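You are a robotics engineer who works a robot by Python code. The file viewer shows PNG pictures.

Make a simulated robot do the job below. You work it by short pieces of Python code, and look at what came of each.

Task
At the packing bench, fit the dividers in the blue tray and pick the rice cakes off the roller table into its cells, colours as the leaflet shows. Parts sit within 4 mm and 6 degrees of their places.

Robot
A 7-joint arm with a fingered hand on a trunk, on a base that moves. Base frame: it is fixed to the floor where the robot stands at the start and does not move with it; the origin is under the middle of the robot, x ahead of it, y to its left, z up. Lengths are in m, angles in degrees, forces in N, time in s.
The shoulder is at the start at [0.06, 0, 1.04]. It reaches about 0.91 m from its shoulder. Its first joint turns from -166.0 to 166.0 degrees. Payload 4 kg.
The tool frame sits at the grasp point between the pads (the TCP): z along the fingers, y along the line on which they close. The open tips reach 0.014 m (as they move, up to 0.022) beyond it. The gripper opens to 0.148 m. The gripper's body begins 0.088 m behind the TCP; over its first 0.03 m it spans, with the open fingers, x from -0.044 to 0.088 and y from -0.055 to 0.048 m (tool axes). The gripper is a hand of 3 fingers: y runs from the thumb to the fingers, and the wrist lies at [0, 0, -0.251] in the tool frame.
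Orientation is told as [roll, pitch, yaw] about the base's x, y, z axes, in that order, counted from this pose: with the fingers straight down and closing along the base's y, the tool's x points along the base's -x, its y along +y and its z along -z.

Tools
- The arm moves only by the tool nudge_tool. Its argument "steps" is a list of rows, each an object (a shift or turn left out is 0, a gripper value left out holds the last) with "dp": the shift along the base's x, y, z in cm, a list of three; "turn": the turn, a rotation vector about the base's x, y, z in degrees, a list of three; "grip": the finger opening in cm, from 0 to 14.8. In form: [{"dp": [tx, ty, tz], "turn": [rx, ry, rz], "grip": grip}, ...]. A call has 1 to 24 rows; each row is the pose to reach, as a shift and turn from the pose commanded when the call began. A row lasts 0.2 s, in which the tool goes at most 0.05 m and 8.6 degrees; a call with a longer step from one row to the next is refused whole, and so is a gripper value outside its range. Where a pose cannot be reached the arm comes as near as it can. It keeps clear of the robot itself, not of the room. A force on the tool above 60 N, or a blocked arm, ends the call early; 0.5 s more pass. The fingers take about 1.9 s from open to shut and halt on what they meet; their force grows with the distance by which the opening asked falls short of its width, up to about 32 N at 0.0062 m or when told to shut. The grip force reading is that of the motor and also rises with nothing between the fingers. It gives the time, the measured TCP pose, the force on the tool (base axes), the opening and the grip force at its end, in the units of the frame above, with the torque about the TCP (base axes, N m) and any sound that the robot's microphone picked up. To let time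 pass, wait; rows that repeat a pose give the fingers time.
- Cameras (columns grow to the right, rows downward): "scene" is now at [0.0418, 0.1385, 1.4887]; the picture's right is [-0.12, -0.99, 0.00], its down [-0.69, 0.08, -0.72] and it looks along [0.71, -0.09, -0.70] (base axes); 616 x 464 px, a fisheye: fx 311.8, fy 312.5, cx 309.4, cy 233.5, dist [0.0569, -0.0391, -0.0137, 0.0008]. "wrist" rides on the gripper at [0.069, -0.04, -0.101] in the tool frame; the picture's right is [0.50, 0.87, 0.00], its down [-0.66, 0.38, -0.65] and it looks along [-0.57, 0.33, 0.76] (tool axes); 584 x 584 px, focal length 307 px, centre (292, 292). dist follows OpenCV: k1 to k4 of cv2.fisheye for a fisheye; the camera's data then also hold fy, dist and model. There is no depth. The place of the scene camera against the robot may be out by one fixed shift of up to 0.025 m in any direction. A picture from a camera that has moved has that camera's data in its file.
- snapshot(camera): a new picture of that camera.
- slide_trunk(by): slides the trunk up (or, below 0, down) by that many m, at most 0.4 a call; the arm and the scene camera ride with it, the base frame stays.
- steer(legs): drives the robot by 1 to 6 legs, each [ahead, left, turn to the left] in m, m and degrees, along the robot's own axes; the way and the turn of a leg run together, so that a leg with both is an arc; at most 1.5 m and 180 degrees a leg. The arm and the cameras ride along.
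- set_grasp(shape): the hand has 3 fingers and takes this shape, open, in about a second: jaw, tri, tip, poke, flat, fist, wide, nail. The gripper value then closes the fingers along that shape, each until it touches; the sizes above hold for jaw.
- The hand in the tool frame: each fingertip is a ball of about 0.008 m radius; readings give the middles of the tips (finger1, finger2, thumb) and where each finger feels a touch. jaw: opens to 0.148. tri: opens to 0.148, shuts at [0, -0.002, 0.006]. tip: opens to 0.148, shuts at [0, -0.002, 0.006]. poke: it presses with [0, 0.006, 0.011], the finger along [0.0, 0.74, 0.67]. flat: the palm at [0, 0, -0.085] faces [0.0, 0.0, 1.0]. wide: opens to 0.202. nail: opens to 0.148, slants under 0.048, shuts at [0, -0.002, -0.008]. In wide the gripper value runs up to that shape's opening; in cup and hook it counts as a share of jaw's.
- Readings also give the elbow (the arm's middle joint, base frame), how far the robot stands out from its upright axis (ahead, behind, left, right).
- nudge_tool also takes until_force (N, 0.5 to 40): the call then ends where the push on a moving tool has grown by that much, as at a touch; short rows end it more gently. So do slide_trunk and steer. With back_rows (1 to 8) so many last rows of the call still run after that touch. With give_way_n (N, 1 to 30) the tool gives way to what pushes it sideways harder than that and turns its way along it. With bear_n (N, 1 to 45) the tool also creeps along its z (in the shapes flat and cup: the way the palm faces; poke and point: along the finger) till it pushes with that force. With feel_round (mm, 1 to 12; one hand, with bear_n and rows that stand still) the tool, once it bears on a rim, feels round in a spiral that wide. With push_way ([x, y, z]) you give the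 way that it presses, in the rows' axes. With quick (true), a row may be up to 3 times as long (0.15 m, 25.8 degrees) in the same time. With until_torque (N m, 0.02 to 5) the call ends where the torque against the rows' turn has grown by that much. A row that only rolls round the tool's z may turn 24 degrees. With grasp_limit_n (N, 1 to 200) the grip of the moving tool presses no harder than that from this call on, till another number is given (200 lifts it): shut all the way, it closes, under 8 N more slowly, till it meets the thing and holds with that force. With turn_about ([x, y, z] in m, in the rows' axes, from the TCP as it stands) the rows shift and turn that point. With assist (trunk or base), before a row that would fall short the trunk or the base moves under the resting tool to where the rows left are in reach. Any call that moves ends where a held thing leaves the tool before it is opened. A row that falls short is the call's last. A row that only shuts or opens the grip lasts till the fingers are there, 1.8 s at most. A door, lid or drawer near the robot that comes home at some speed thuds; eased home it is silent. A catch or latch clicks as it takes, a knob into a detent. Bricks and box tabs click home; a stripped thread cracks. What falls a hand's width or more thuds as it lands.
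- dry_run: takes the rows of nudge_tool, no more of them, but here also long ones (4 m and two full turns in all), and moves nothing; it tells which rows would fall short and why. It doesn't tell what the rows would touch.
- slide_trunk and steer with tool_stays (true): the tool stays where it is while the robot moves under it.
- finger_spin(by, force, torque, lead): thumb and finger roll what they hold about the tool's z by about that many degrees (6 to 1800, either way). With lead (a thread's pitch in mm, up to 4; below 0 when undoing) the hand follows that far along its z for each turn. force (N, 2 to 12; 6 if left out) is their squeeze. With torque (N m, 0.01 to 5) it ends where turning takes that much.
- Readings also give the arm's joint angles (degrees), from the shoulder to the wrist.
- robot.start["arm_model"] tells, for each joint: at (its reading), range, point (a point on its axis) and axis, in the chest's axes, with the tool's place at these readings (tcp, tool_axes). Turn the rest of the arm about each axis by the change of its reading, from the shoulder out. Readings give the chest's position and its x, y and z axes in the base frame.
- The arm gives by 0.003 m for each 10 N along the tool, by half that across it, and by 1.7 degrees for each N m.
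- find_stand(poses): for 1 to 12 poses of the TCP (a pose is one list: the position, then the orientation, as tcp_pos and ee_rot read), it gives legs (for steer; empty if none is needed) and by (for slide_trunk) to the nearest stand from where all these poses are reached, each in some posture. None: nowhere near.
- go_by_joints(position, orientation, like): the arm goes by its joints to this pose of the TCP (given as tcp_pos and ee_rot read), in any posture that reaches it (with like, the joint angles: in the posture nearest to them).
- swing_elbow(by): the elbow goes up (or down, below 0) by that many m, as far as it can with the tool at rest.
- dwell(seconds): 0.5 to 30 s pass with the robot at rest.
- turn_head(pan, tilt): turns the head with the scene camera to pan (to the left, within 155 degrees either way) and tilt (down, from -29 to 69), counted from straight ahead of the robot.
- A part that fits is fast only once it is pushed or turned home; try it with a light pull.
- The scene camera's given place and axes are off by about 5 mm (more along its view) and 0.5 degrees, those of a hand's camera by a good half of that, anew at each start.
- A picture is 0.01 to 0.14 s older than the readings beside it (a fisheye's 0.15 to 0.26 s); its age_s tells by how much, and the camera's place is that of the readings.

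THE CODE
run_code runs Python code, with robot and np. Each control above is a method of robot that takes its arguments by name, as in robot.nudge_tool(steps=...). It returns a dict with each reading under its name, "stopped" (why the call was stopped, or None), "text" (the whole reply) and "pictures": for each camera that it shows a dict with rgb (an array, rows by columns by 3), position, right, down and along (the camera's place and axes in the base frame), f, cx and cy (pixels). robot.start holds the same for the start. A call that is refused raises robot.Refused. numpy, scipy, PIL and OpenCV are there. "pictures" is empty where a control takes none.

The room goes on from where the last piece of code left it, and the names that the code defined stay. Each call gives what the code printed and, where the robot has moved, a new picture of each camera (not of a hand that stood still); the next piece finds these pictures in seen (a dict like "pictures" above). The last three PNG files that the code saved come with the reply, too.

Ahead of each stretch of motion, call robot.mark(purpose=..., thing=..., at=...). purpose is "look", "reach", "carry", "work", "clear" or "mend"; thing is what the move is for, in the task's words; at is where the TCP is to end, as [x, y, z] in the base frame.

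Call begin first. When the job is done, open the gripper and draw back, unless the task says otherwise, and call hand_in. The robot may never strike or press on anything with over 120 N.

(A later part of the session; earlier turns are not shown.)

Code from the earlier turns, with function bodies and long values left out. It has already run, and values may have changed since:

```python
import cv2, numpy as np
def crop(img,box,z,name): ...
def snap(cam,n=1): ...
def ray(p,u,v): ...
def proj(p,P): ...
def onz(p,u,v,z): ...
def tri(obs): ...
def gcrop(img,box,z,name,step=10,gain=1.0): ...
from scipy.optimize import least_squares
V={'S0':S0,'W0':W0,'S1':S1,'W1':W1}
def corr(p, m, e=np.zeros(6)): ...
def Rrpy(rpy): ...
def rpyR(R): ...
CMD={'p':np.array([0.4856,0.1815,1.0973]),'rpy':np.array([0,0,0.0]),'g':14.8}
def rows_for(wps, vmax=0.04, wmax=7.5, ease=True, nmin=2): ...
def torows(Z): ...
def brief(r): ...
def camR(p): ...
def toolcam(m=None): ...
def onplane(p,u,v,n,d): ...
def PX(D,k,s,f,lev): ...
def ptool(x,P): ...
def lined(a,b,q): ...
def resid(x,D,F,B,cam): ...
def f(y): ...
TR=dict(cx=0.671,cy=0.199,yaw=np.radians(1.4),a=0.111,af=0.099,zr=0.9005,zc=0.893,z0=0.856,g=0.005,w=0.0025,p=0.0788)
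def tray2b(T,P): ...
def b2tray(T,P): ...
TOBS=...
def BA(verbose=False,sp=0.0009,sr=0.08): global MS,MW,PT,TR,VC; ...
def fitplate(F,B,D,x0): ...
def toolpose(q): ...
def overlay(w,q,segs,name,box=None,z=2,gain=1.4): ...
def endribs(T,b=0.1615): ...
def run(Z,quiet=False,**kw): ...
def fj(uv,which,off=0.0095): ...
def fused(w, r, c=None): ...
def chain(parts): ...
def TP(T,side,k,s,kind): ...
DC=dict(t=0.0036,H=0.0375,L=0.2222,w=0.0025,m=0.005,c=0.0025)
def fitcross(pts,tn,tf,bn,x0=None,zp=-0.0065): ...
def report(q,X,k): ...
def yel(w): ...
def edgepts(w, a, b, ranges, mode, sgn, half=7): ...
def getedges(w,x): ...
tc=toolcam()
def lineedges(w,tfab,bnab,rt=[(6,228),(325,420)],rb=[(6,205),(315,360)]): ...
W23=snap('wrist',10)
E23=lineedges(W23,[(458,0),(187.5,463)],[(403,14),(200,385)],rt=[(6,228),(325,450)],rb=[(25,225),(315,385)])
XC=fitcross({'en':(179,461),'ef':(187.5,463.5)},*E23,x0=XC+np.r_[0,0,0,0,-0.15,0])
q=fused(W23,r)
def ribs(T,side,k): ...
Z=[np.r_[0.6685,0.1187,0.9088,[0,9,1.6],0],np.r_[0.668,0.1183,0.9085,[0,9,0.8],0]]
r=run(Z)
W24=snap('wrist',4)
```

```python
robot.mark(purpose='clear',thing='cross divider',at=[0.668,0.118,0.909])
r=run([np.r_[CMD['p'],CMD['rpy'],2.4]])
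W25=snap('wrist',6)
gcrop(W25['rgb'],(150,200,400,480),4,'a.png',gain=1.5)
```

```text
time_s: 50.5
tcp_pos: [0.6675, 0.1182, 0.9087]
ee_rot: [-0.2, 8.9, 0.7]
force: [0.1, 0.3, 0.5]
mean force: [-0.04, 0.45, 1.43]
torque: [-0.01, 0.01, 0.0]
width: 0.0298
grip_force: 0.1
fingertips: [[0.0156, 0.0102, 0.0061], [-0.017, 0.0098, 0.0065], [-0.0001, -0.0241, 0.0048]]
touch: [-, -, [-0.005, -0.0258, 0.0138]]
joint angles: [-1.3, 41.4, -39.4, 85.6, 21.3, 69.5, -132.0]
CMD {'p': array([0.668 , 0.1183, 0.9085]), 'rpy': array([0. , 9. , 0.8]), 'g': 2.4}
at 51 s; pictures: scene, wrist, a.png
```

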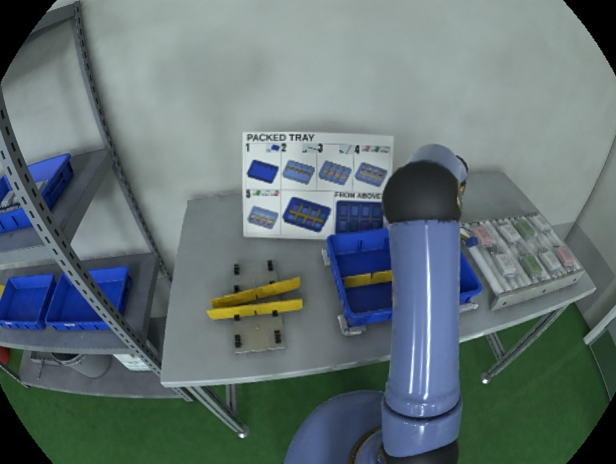

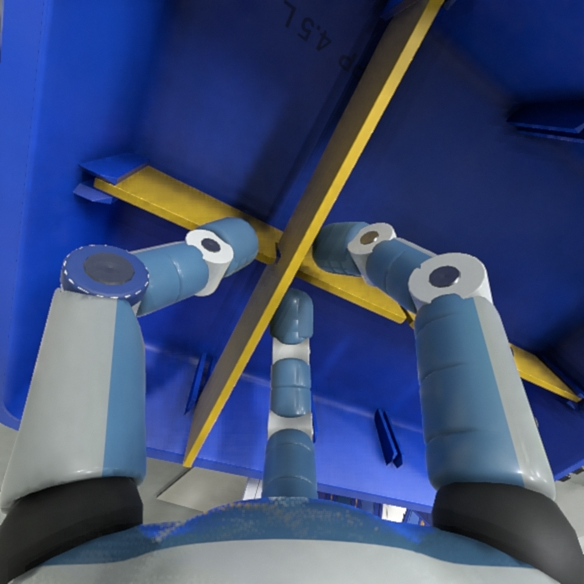

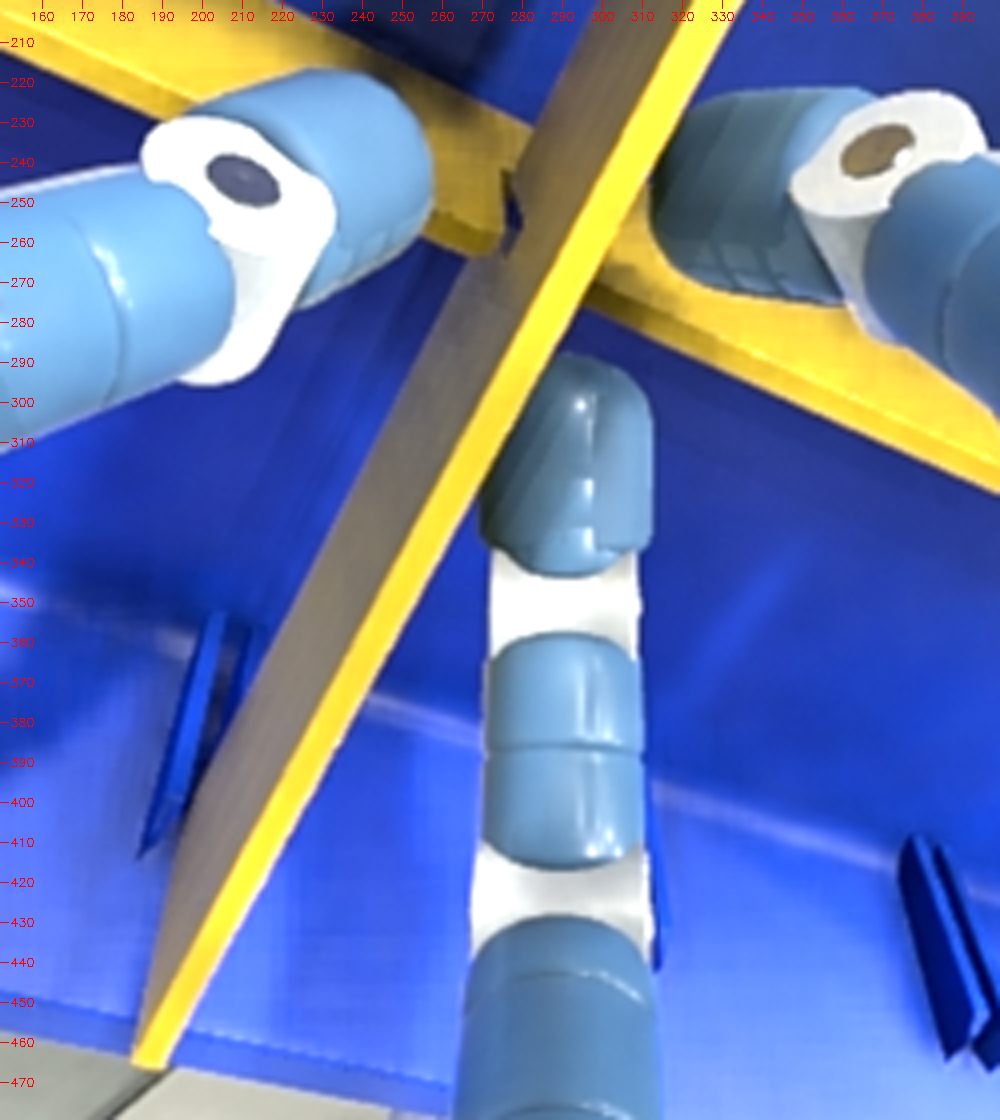

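```python
robot.mark(purpose='work',thing='cross divider',at=[0.733,0.114,0.908])
Z=[np.r_[0.668,0.1183,0.914,[0,8,1],2.4],np.r_[0.669,0.1183,0.928,[0,5.5,1.3],2.4],np.r_[0.675,0.118,0.943,[0,3,1.6],2.0],np.r_[0.695,0.1168,0.950,[0,1,1.8],0],np.r_[0.715,0.1158,0.950,[0,0,1.8],0],np.r_[0.724,0.1155,0.947,[0,0,1.8],0]]
r=run(Z)
W26=snap('wrist',6); V['W26']=W26
gcrop(W26['rgb'],(120,150,400,430),4,'a.png',gain=1.5)
```

```text
time_s: 52.3
tcp_pos: [0.7229, 0.1151, 0.9472]
ee_rot: [0.1, 0.1, 1.8]
force: [0.2, 0.4, -0.1]
torque: [0.0, 0.04, -0.04]
width: 0.0
grip_force: 13.5
fingertips: [[0.0061, 0.004, 0.0072], [-0.0072, 0.0041, 0.0065], [0.0003, -0.007, 0.0062]]
joint angles: [0.6, 40.9, -38.3, 77.5, 25.6, 70.3, -132.5]
CMD {'p': array([0.724 , 0.1155, 0.947 ]), 'rpy': array([0. , 0. , 1.8]), 'g': 0.0}
at 52 s; pictures: scene, wrist, a.png
```

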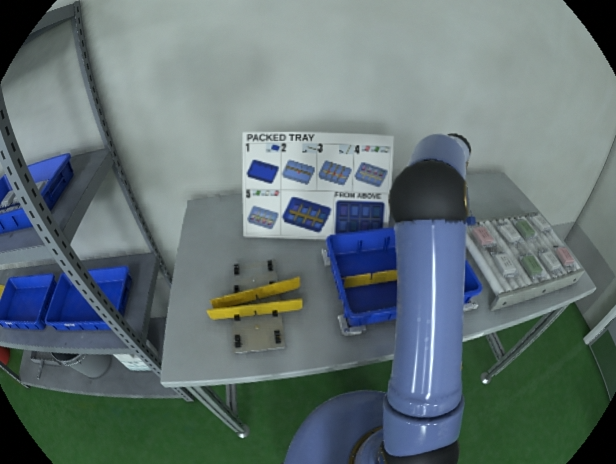

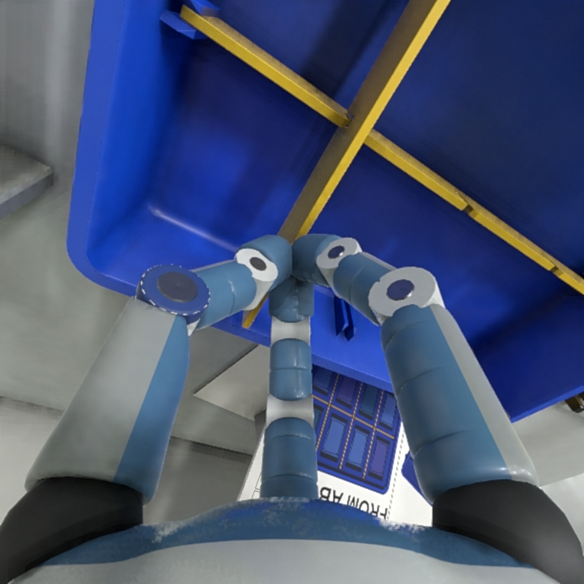

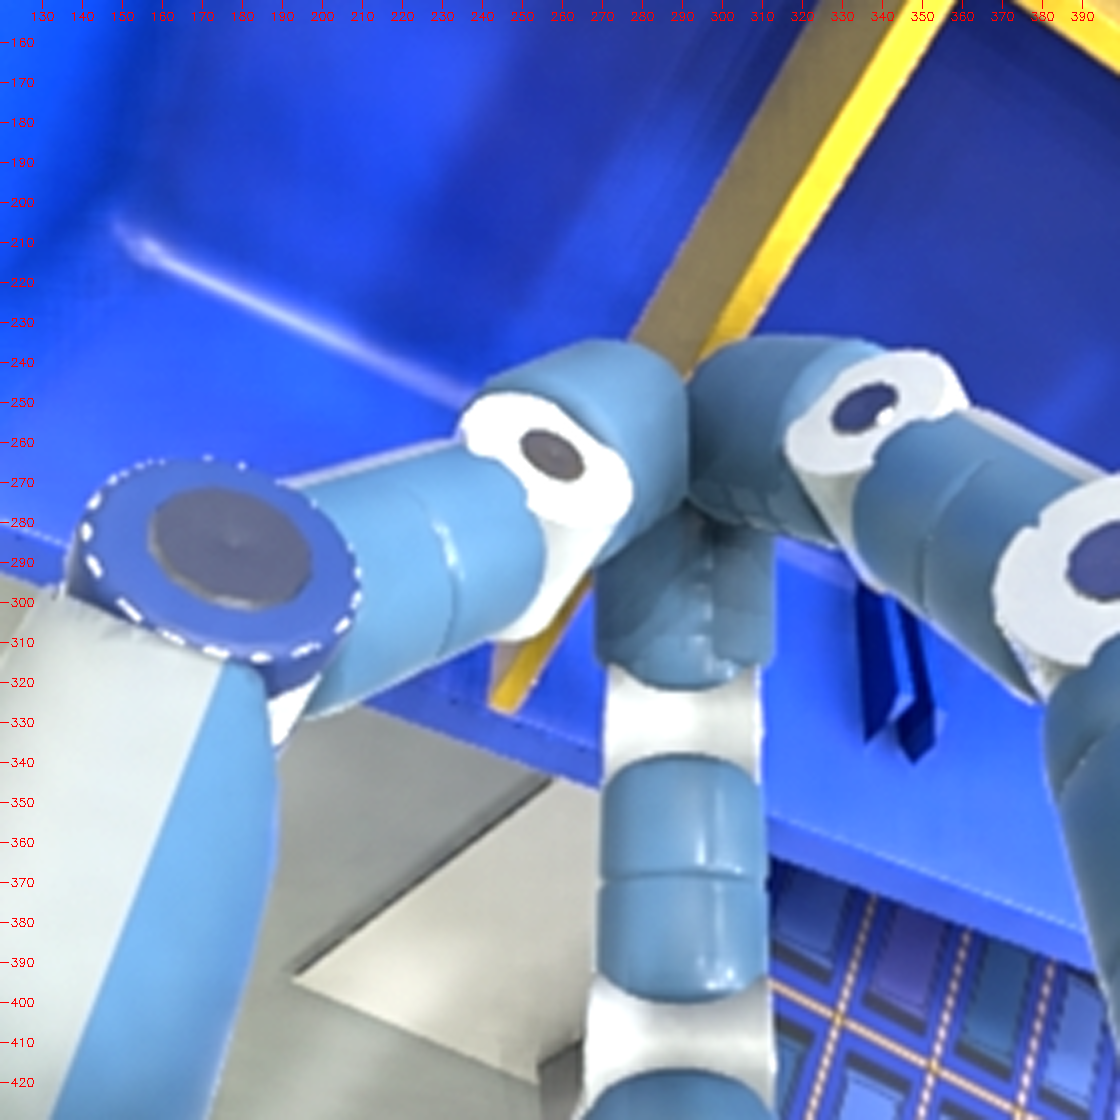

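```python
print([onplane(tc,*uv,[0,0,1],0.0135) for uv in [(241.5,326),(248,328.5)]],[onplane(tc,*uv,[0,0,1],0.032) for uv in [(346,150),(357.5,150)]])
Z=[np.r_[0.724,0.1155,0.941,[0,0,1.8],0]]+[np.r_[0.724+0.008*s_,0.1155-0.0006*min(1,3*s_),0.941-0.037*s_,[0,0,1.8],0] for s_ in np.linspace(1/8,1,8)]
r=run(Z,until_force=12)
W27=snap('wrist',4)
gcrop(W27['rgb'],(150,50,450,400),3,'a.png',gain=1.5)
```

```text
[array([-0.0506, -0.0011,  0.0135]), array([-0.0506,  0.0028,  0.0135])] [array([ 0.0475, -0.0015,  0.032 ]), array([0.0499, 0.0026, 0.032 ])]
time_s: 53.7
tcp_pos: [0.7243, 0.1156, 0.94]
ee_rot: [0.0, -0.1, 1.7]
force: [0.5, -0.1, 3.0]
torque: [-0.01, -0.06, 0.0]
width: 0.0
grip_force: 16.5
fingertips: [[0.0045, 0.0032, 0.007], [-0.006, 0.0041, 0.0065], [0.0003, -0.0058, 0.0067]]
joint angles: [1.0, 41.2, -37.8, 77.8, 25.7, 69.4, -132.6]
stopped in row 4: the force on the tool changed by as much as was asked; the commanded pose now lies on the row's line, as far along as the tool got
CMD {'p': array([0.7242, 0.1155, 0.94  ]), 'rpy': array([0. , 0. , 1.8]), 'g': 0.0}
at 55 s; pictures: scene, wrist, a.png
```

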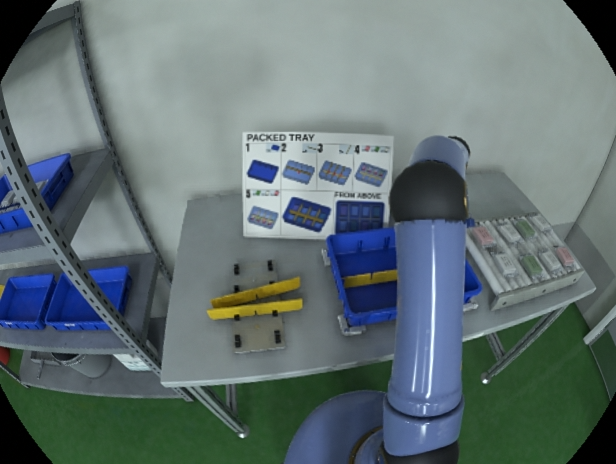

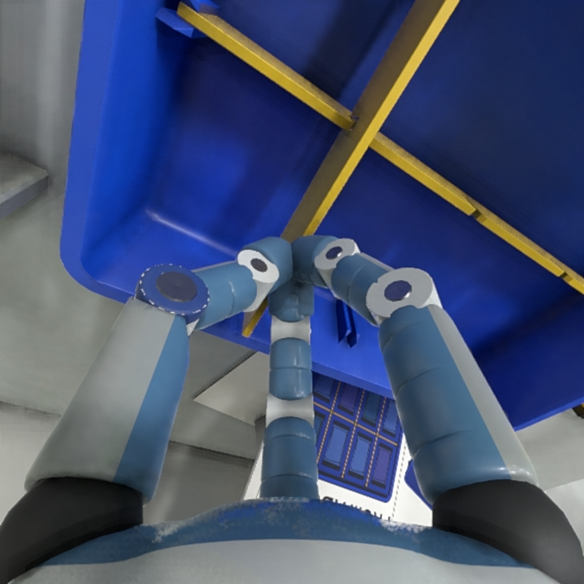

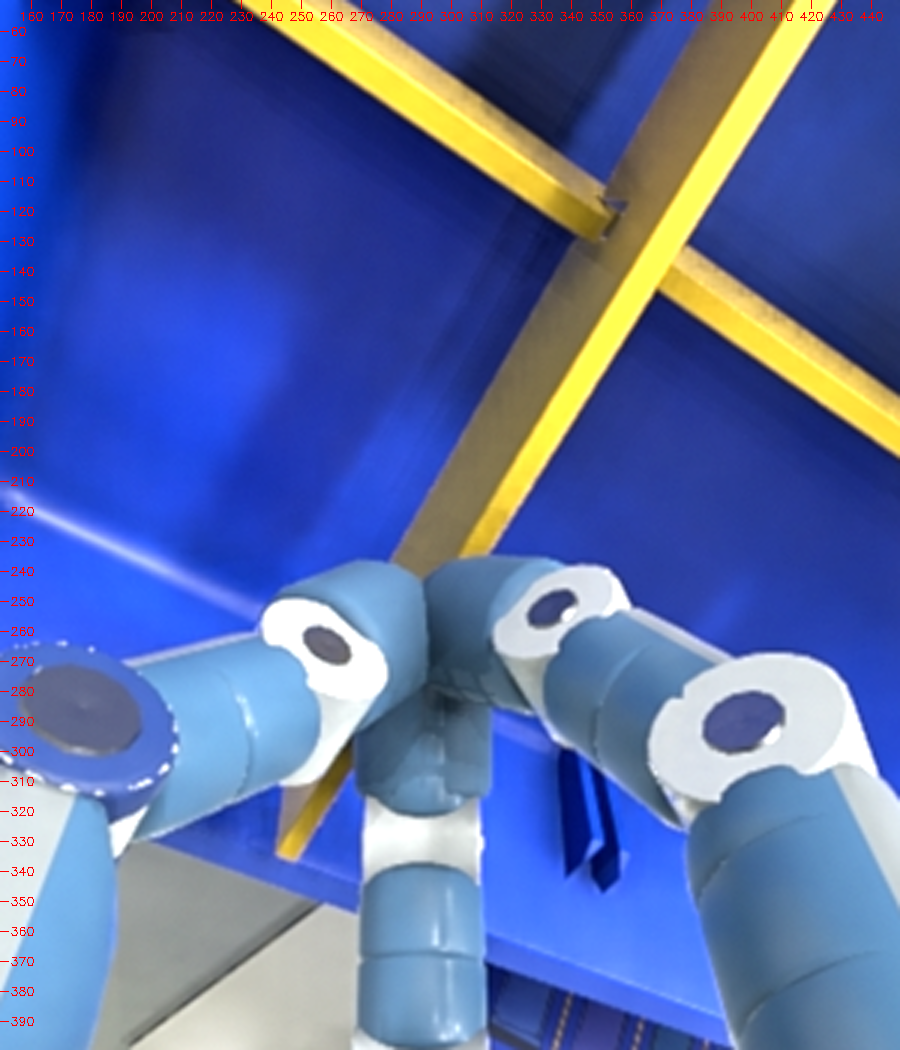

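```python
W27=snap('wrist',10)
gcrop(W27['rgb'],(325,90,395,160),14,'a.png',gain=1.8,step=5)
gcrop(W25['rgb'],(255,225,315,290),14,'b.png',gain=1.8,step=5)
gcrop(W25['rgb'],(172,365,222,435),16,'c.png',gain=1.8,step=5)
```

```text
at 55 s; pictures: a.png, b.png, c.png
```

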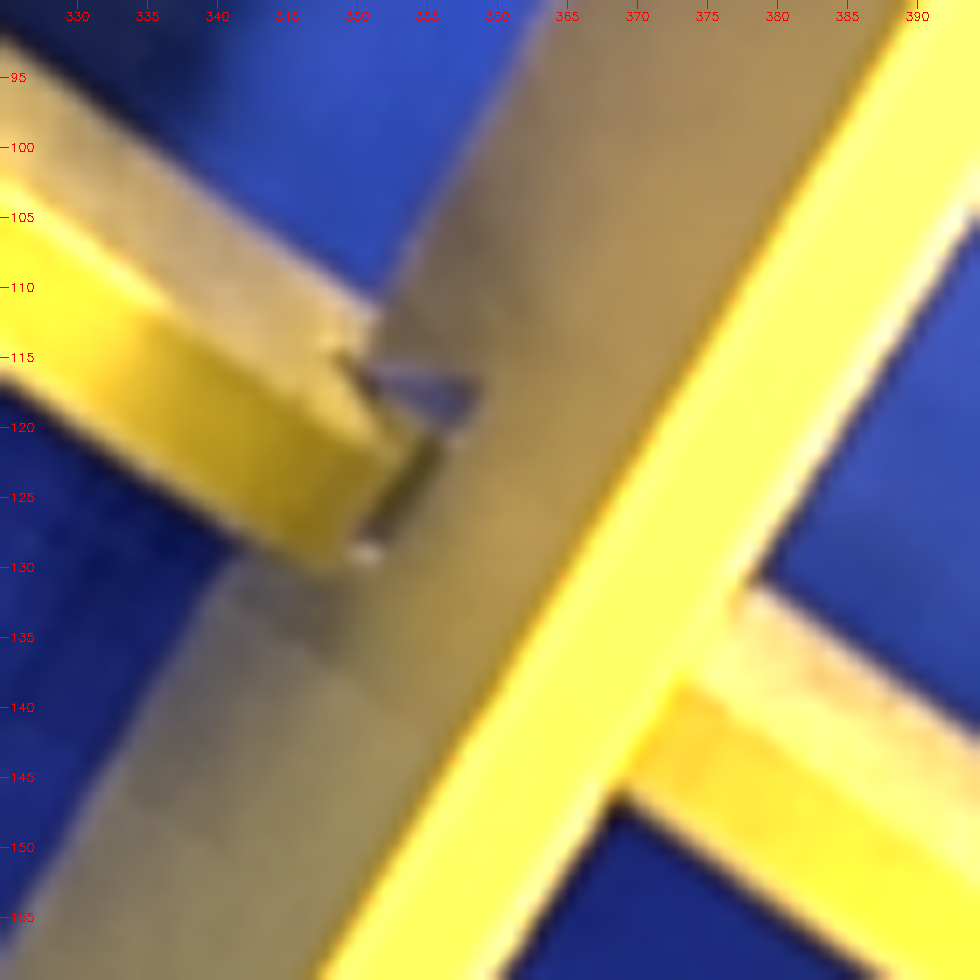

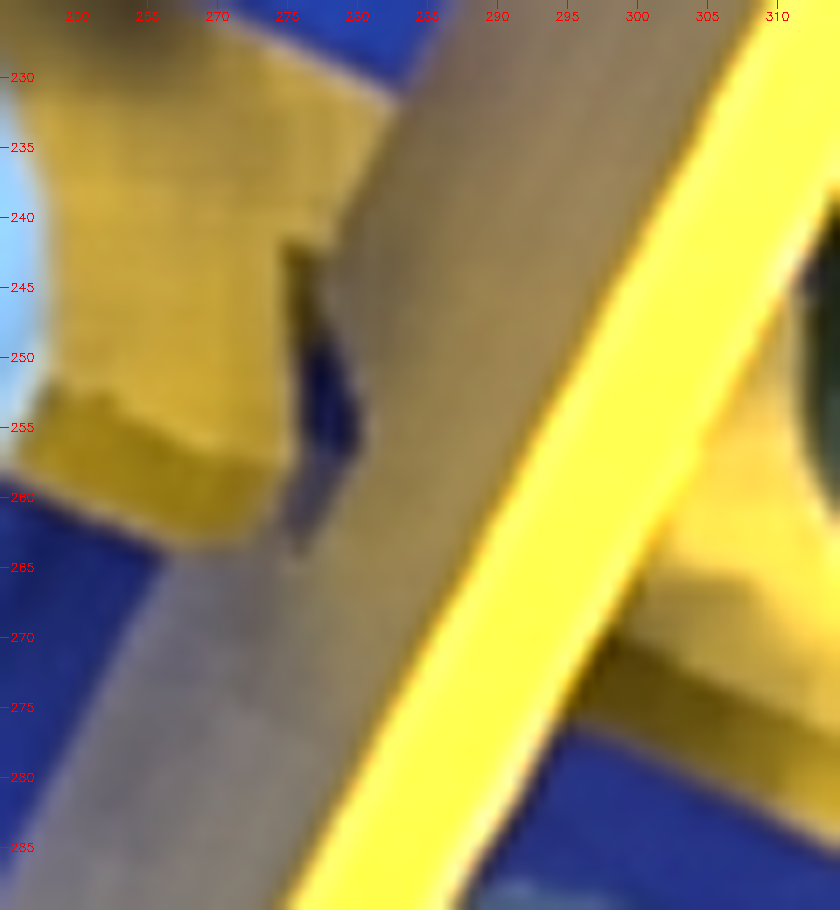

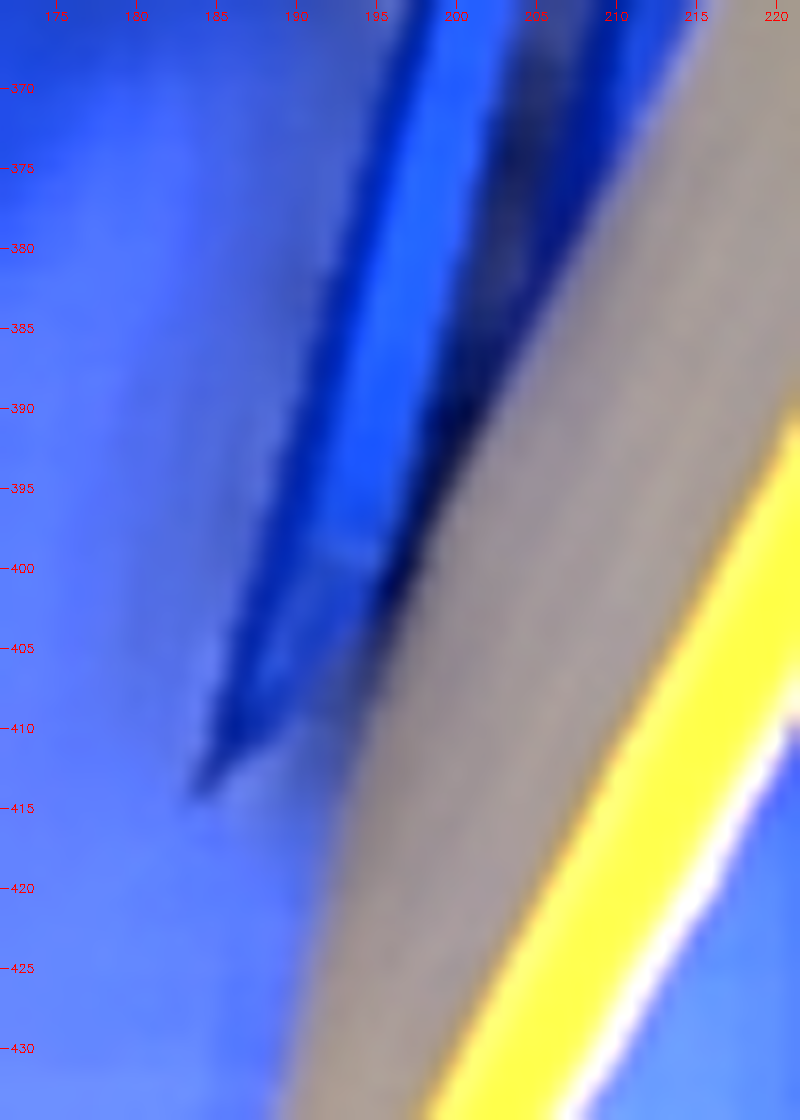

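```python
oo=[0,0,1.8]
Z=[np.r_[0.7240,0.1145,0.9402,oo,0],np.r_[0.7238,0.1135,0.9402,oo,0],np.r_[0.7236,0.1128,0.9398,oo,0]]+[np.r_[0.7236+0.008*s_,0.1128+0.0012*s_,0.940-0.036*s_,oo,0] for s_ in np.linspace(1/8,1,8)]
r=run(Z,until_force=10)
W28=snap('wrist',4)
gcrop(W28['rgb'],(150,50,450,400),3,'a.png',gain=1.5)
```

```text
time_s: 56.3
tcp_pos: [0.7235, 0.1127, 0.9402]
ee_rot: [0.1, -0.1, 1.7]
force: [0.2, 0.3, 2.1]
torque: [0.0, -0.01, -0.01]
width: 0.0
grip_force: 15.7
fingertips: [[0.0045, 0.0032, 0.007], [-0.006, 0.0041, 0.0065], [0.0003, -0.0058, 0.0067]]
joint angles: [1.5, 41.2, -37.4, 77.8, 25.5, 69.4, -132.8]
stopped in row 6: the force on the tool changed by as much as was asked; the commanded pose now lies on the row's line, as far along as the tool got
CMD {'p': array([0.7236, 0.1129, 0.9398]), 'rpy': array([0. , 0. , 1.8]), 'g': 0.0}
at 56 s; pictures: scene, wrist, a.png
```

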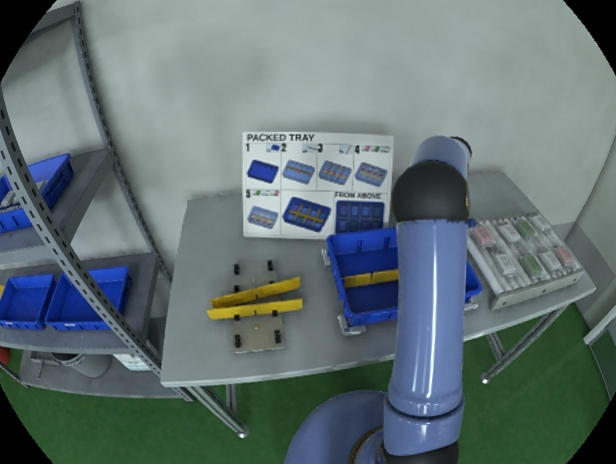

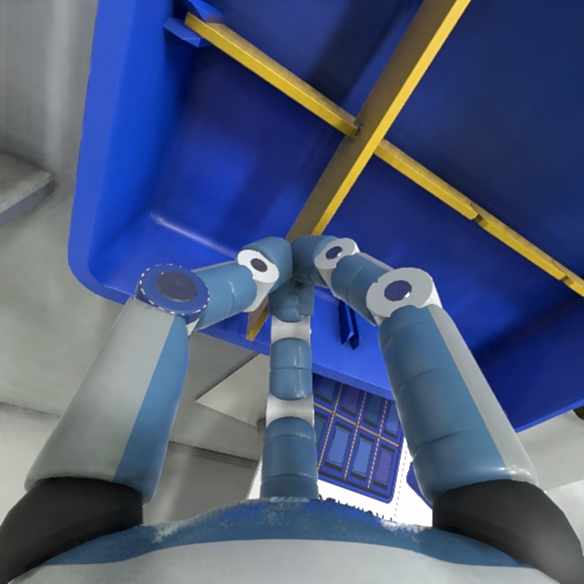

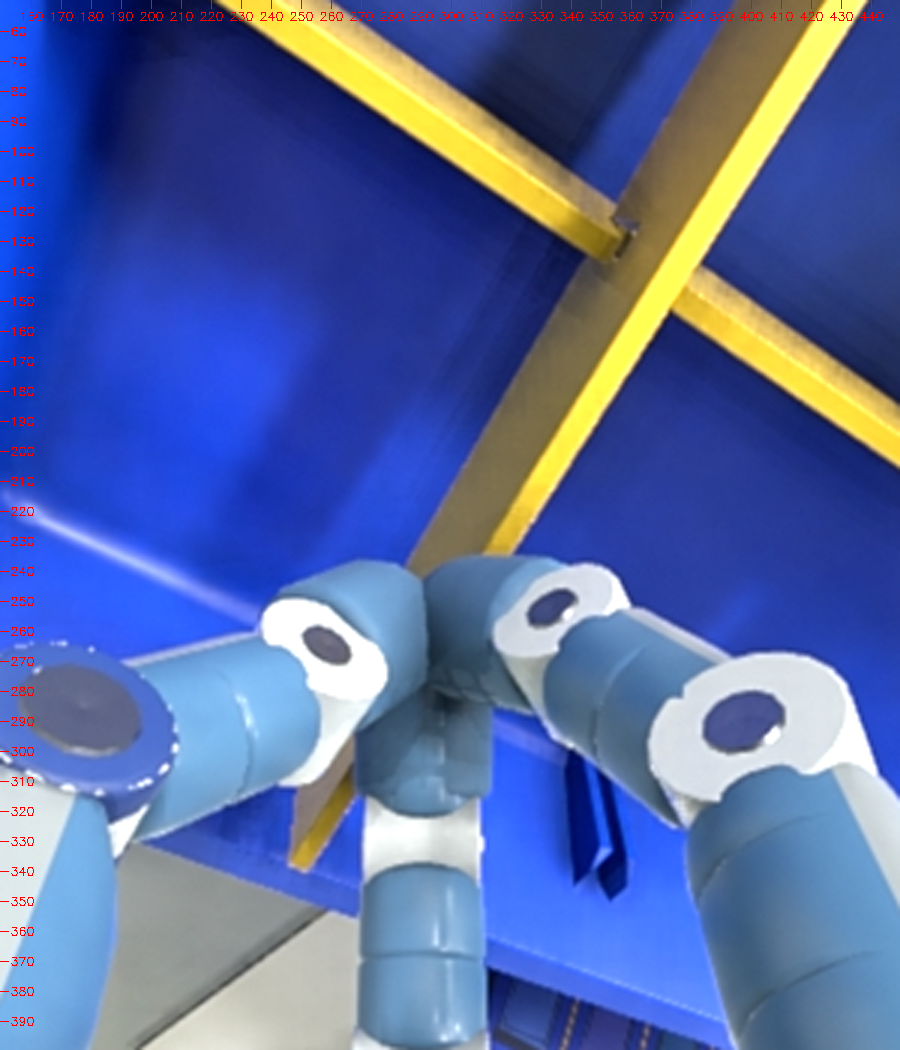

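```python
robot.mark(purpose='mend',thing='cross divider',at=[0.7236,0.119,0.9175])
print([onplane(tc,*uv,[0,0,1],0.0062) for uv in [(245.5,338),(252.5,340.5)]])
Z=[np.r_[0.7236,0.114,0.945,oo,3.0],np.r_[0.7236,0.117,0.9465,oo,3.0],np.r_[0.7236,0.119,0.945,oo,3.0],np.r_[0.7236,0.119,0.937,oo,3.0],np.r_[0.7236,0.119,0.925,oo,3.0],np.r_[0.7236,0.119,0.9175,oo,3.0]]
r=run(Z)
W29=snap('wrist',8)
gcrop(W29['rgb'],(200,230,320,400),7,'a.png',gain=1.6)
```

```text
[array([-0.0503,  0.0021,  0.0062]), array([-0.0503,  0.0062,  0.0062])]
time_s: 57.7
tcp_pos: [0.7246, 0.1181, 0.9184]
ee_rot: [0.1, 0.0, 1.7]
force: [-0.5, -0.1, 0.1]
torque: [0.0, -0.01, 0.0]
width: 0.0297
grip_force: 0.0
fingertips: [[0.0196, 0.0107, 0.0059], [-0.0198, 0.0116, 0.0057], [-0.0004, -0.0229, 0.0057]]
joint angles: [1.2, 42.2, -36.1, 80.1, 25.8, 66.1, -132.6]
CMD {'p': array([0.7236, 0.119 , 0.9175]), 'rpy': array([0. , 0. , 1.8]), 'g': 3.0}
at 58 s; pictures: scene, wrist, a.png
```

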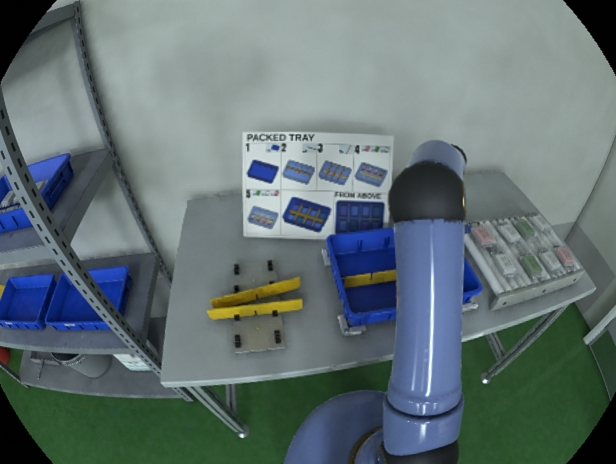

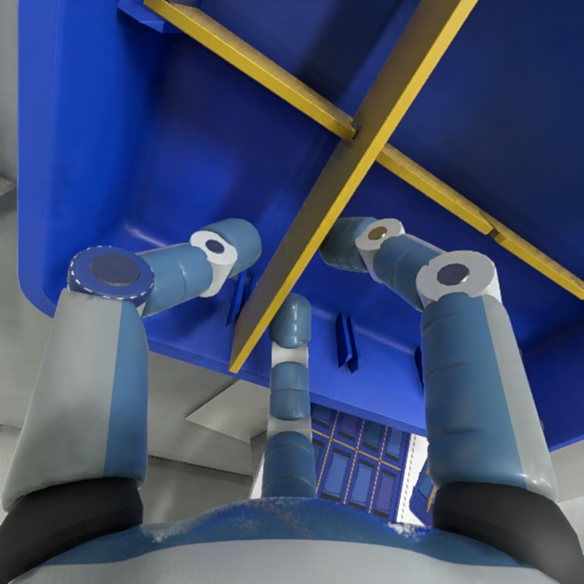

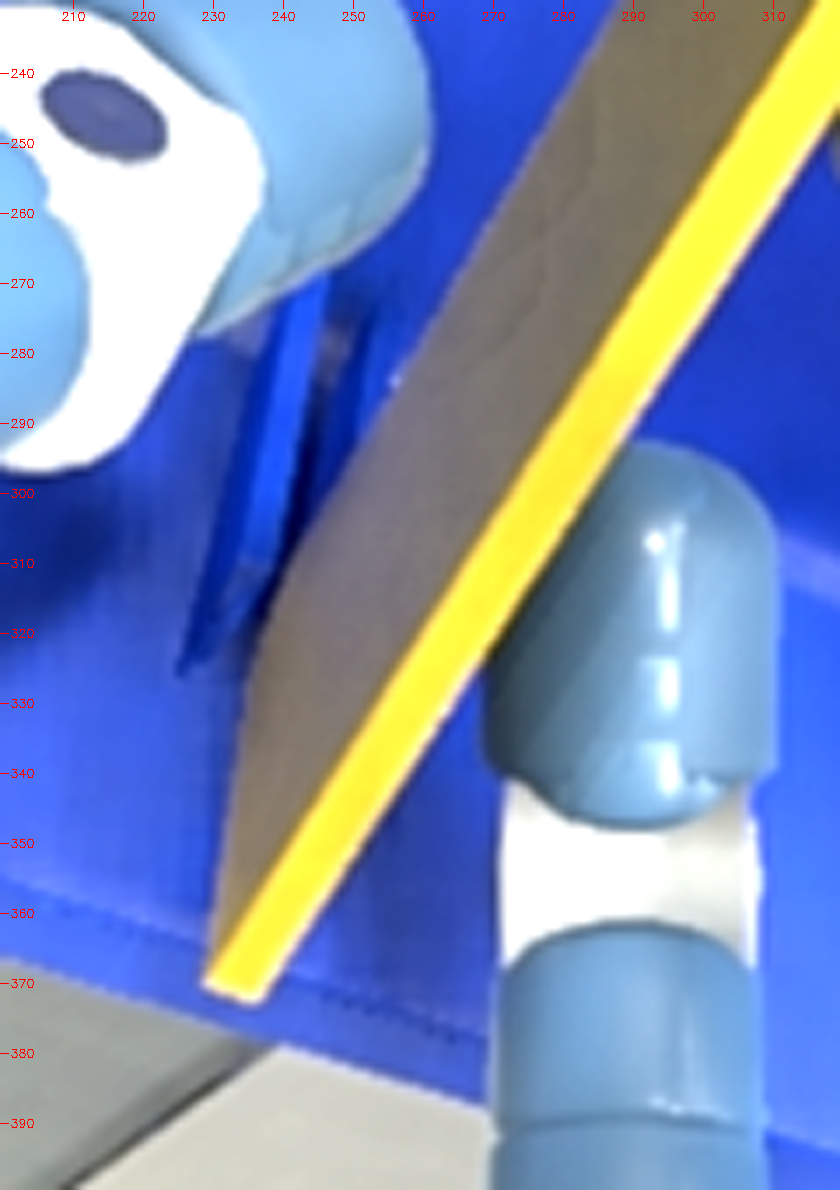

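```python
gcrop(W29['rgb'],(330,100,390,160),14,'a.png',gain=1.8,step=5)
E29=lineedges(W29,[(477,0),(237,373)],[(422,0),(243,305)],rt=[(6,135),(175,360)],rb=[(6,105),(150,300)])
def fitcross2(pts,tf,bn,x0):
    t,H,L=DC['t'],DC['H'],DC['L']
    K={'en':[-L/2,-t/2,0],'ef':[-L/2,t/2,0],'m':[DC['m'],-t/2,-H],'w':[DC['w'],-t/2,-H+DC['c']],'st-':[-DC['w'],-t/2,-0.0186],'st+':[DC['w'],-t/2,-0.0186]}
    def f(x):
        R=[(proj(tc,ptool(x,K[k]))-uv)/(0.5 if k[0]=='e' else 1.0) for k,uv in pts.items()]
        for Q,y,z in((tf,t/2,0),(bn,-t/2,-H)):
            a,b=proj(tc,ptool(x,[[0.03,y,z],[-0.1,y,z]])); R.append(lined(a,b,Q)/0.6)
        return np.concatenate([np.ravel(a) for a in R])
    r_=least_squares(f,x0,x_scale=0.001); print('cross',r_.x[:3]*1e3,np.degrees(r_.x[3:]),'res',np.abs(r_.fun).max().round(1)); return r_.x
XC=fitcross2({'en':(228.5,370.5),'ef':(236.5,373),'st+':(361.5,126),'st-':(353.5,140)},E29[1],E29[2],np.r_[0.055,-0.003,0.003,0,-0.17,0])
print([ptool(XC,[x,0,-0.012]) for x in (-0.11,-0.055,0,0.11)])
V['W29']=W29
TOBS['W29']=[((1,-1,-1,'wa'),(224.7,326.5)),((1,-1,-1,'co'),(233.3,309)),((1,-1,-1,'ci'),(238.3,310.3)),((1,0,-1,'wa'),(339,366.5)),((1,0,1,'wa'),(350.5,373))]
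gcrop(W29['rgb'],(320,300,380,385),10,'b.png',gain=1.6,step=5)
q=fused(W29,r); report(q,XC,-1); print([proj(q,TP(TR,*k))-u for k,u in TOBS['W29']])
```

```text
sil 53 0.09 | sil 40 0.21 | 
cross [59.4201 -1.8474  3.7512] [  0.2216 -10.5455  -0.0758] res 1.4
[array([-0.0509, -0.0017, -0.0046]), array([ 0.0032, -0.0018,  0.0055]), array([ 0.0572, -0.0019,  0.0155]), array([ 0.1654, -0.0021,  0.0357])]
tool [0.7245 0.1186 0.9178] [ 0.1877 -0.127   1.729 ]
[ 0.111  0.    -0.038] [-0.1073 -0.0016  0.8555]
[ 0.     0.    -0.038] [ 0.0019 -0.0016  0.8761]
[-0.111  0.    -0.038] [ 0.1111 -0.0016  0.8966]
[0 0 0] [-0.0053 -0.0016  0.9139]
[array([ 3.6387, -0.9729]), array([ 4.2123, -0.7503]), array([ 3.9719, -0.1589]), array([1.7906, 1.0039]), array([ 3.4631, -0.5789])]
at 58 s; pictures: a.png, b.png
```

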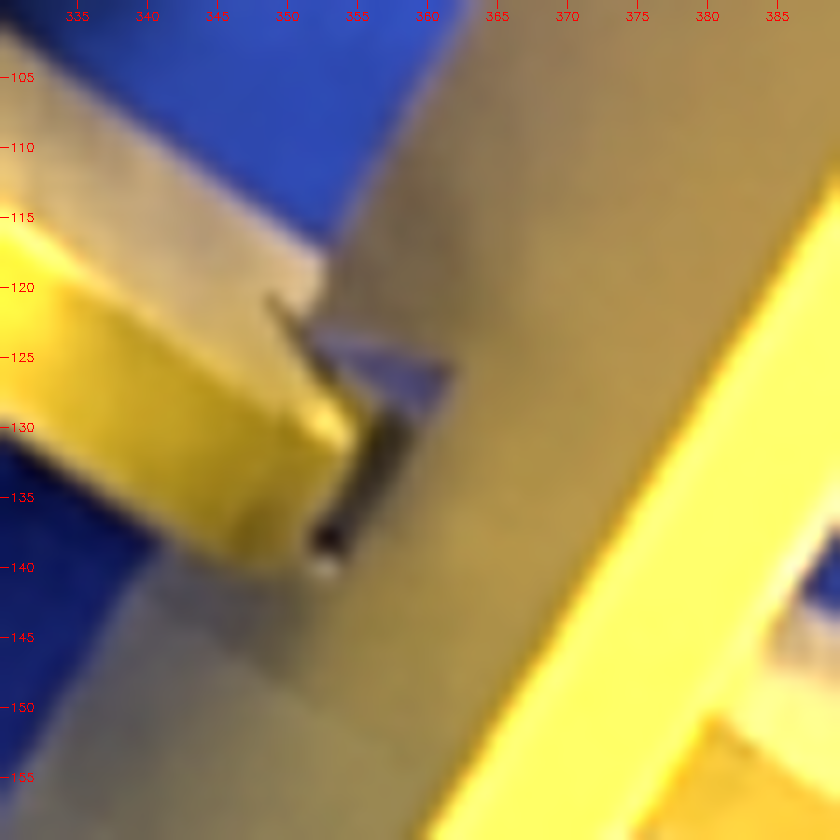

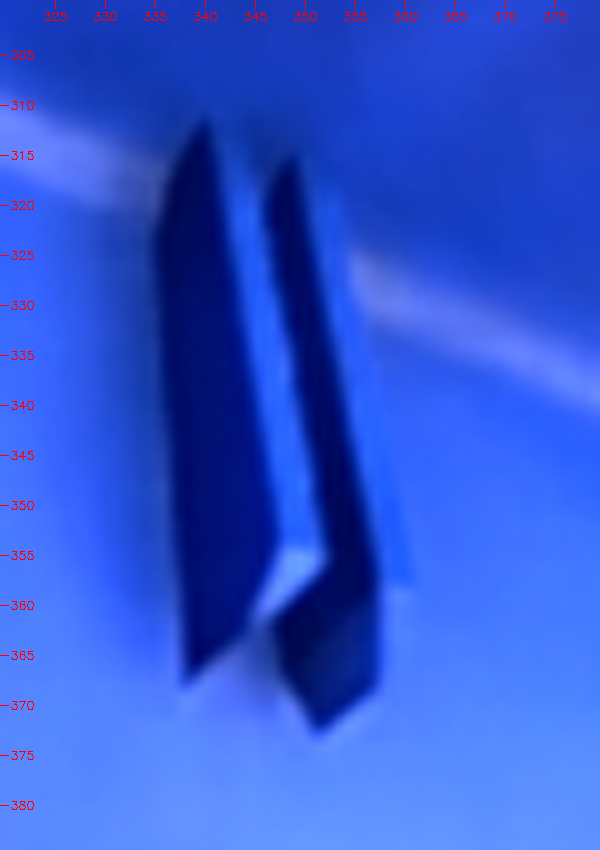

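```python
r=run([np.r_[0.7236,0.1199,0.9175,oo,3.0]]+[np.r_[0.7236,0.1199,0.9175,oo,0]]*1)
W30=snap('wrist',6)
gcrop(W30['rgb'],(200,230,320,400),7,'a.png',gain=1.6)
```

```text
time_s: 59.6
tcp_pos: [0.7237, 0.1185, 0.9168]
ee_rot: [0.1, -0.1, 1.7]
force: [-0.5, -0.1, 0.4]
torque: [0.0, 0.02, -0.01]
width: 0.0
grip_force: 15.8
fingertips: [[0.0052, 0.0031, 0.0068], [-0.0048, 0.0036, 0.0058], [0.0002, -0.006, 0.0058]]
joint angles: [1.2, 42.0, -36.2, 80.4, 25.8, 65.8, -132.6]
CMD {'p': array([0.7236, 0.1199, 0.9175]), 'rpy': array([0. , 0. , 1.8]), 'g': 0.0}
at 60 s; pictures: scene, wrist, a.png
```

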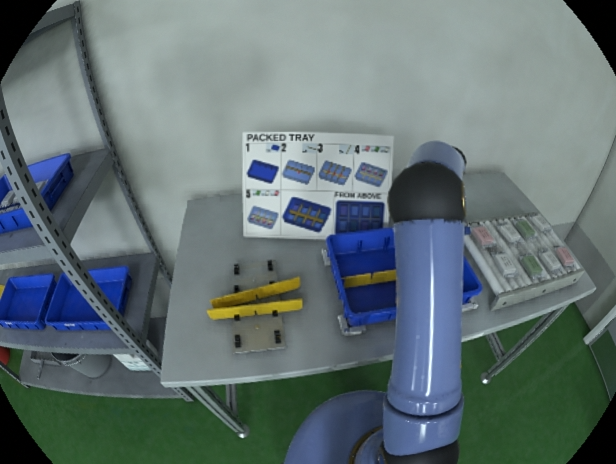

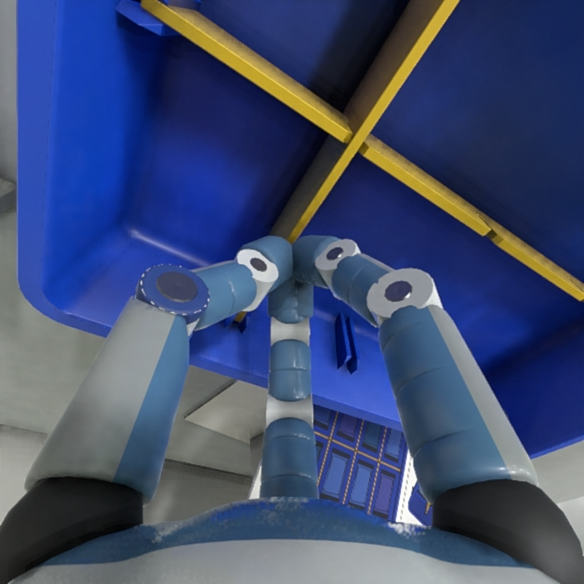

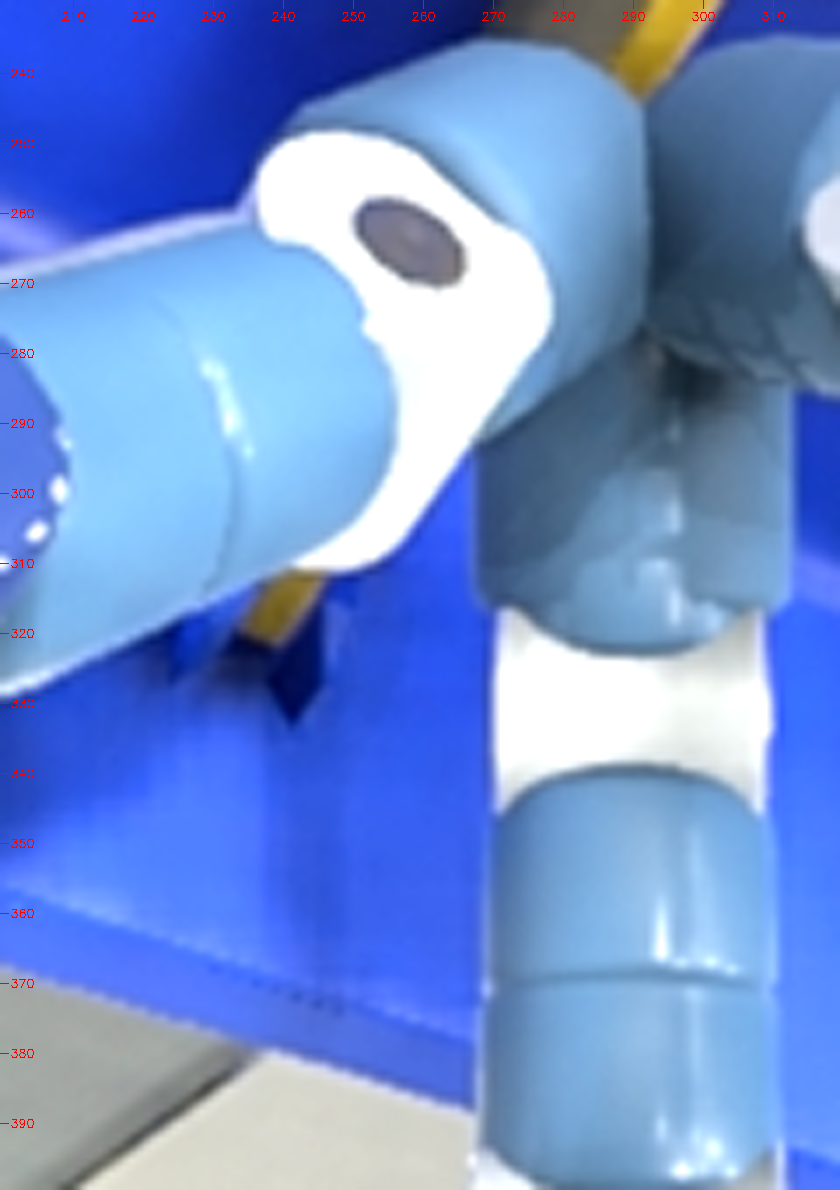

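```python
gcrop(W30['rgb'],(320,105,400,185),12,'a.png',gain=1.5,step=5)
q=fused(W30,r)
tops=[tray2b(TR,[[-0.11,-0.0793-0.0018+s_*0.0018,0.8935],[0.11,-0.0793-0.0018+s_*0.0018,0.8935]]) for s_ in (1,-1)]+[tray2b(TR,[[s_*0.0018,-0.158,0.8935],[s_*0.0018,0.158,0.8935]]) for s_ in (1,-1)]
overlay(W30,q,tops,'b.png',None,2,1.3)
```

```text
at 60 s; pictures: a.png, b.png
```

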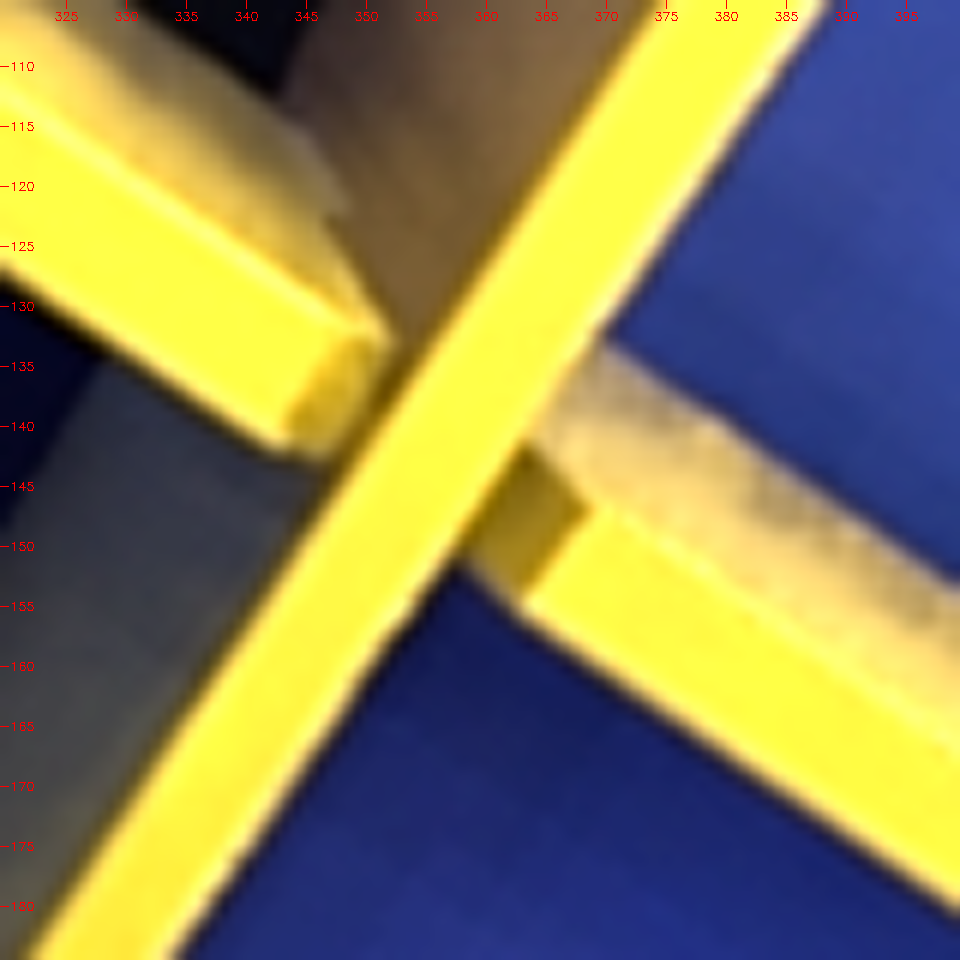

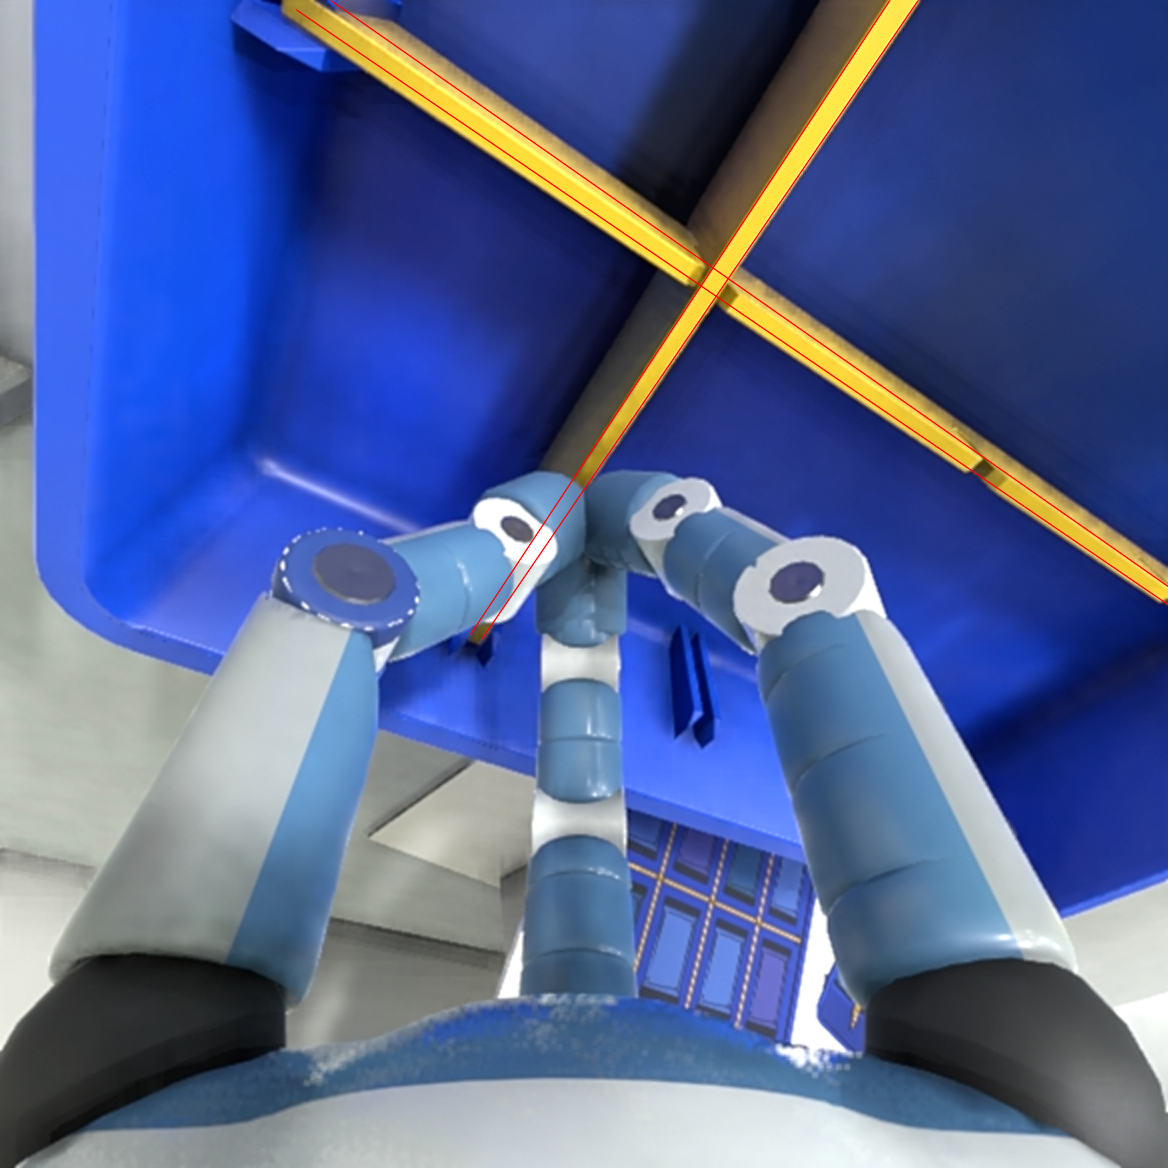

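```python
robot.mark(purpose='reach',thing='cross divider',at=[0.616,0.5145,0.890])
o=[0,0,-88.0]
Z=chain([([([0.718,0.135,0.955],[0,0,-4],1.5),([0.67,0.31,0.975],[0,0,-45],3.6),([0.622,0.49,0.955],[0,0,-84],3.6),([0.6162,0.5145,0.922],o,3.6)],dict(vmax=0.04,wmax=7.8,ease=False)),([np.r_[0.6162,0.5145,z,o,3.6] for z in (0.905,0.895,0.890)],None)])
Z=np.vstack([np.r_[0.7236,0.1205,0.926,[0,0,1.5],0],Z]); print(len(Z))
r=run(Z)
W31=snap('wrist',6)
gcrop(W31['rgb'],(200,60,440,400),3,'a.png',gain=1.2)
```

```text
17
time_s: 63.4
tcp_pos: [0.6157, 0.5141, 0.8881]
ee_rot: [0.1, -0.3, -88.0]
force: [0.8, 0.4, 0.1]
torque: [0.01, -0.02, -0.02]
width: 0.035
grip_force: 0.1
fingertips: [[0.0231, 0.013, 0.0061], [-0.0225, 0.0129, 0.0058], [0.0004, -0.0255, 0.0055]]
joint angles: [-68.0, 34.0, -55.0, 110.8, 34.4, 53.5, -6.1]
CMD {'p': array([0.6162, 0.5145, 0.89  ]), 'rpy': array([  0.,   0., -88.]), 'g': 3.6}
at 63 s; pictures: scene, wrist, a.png
```

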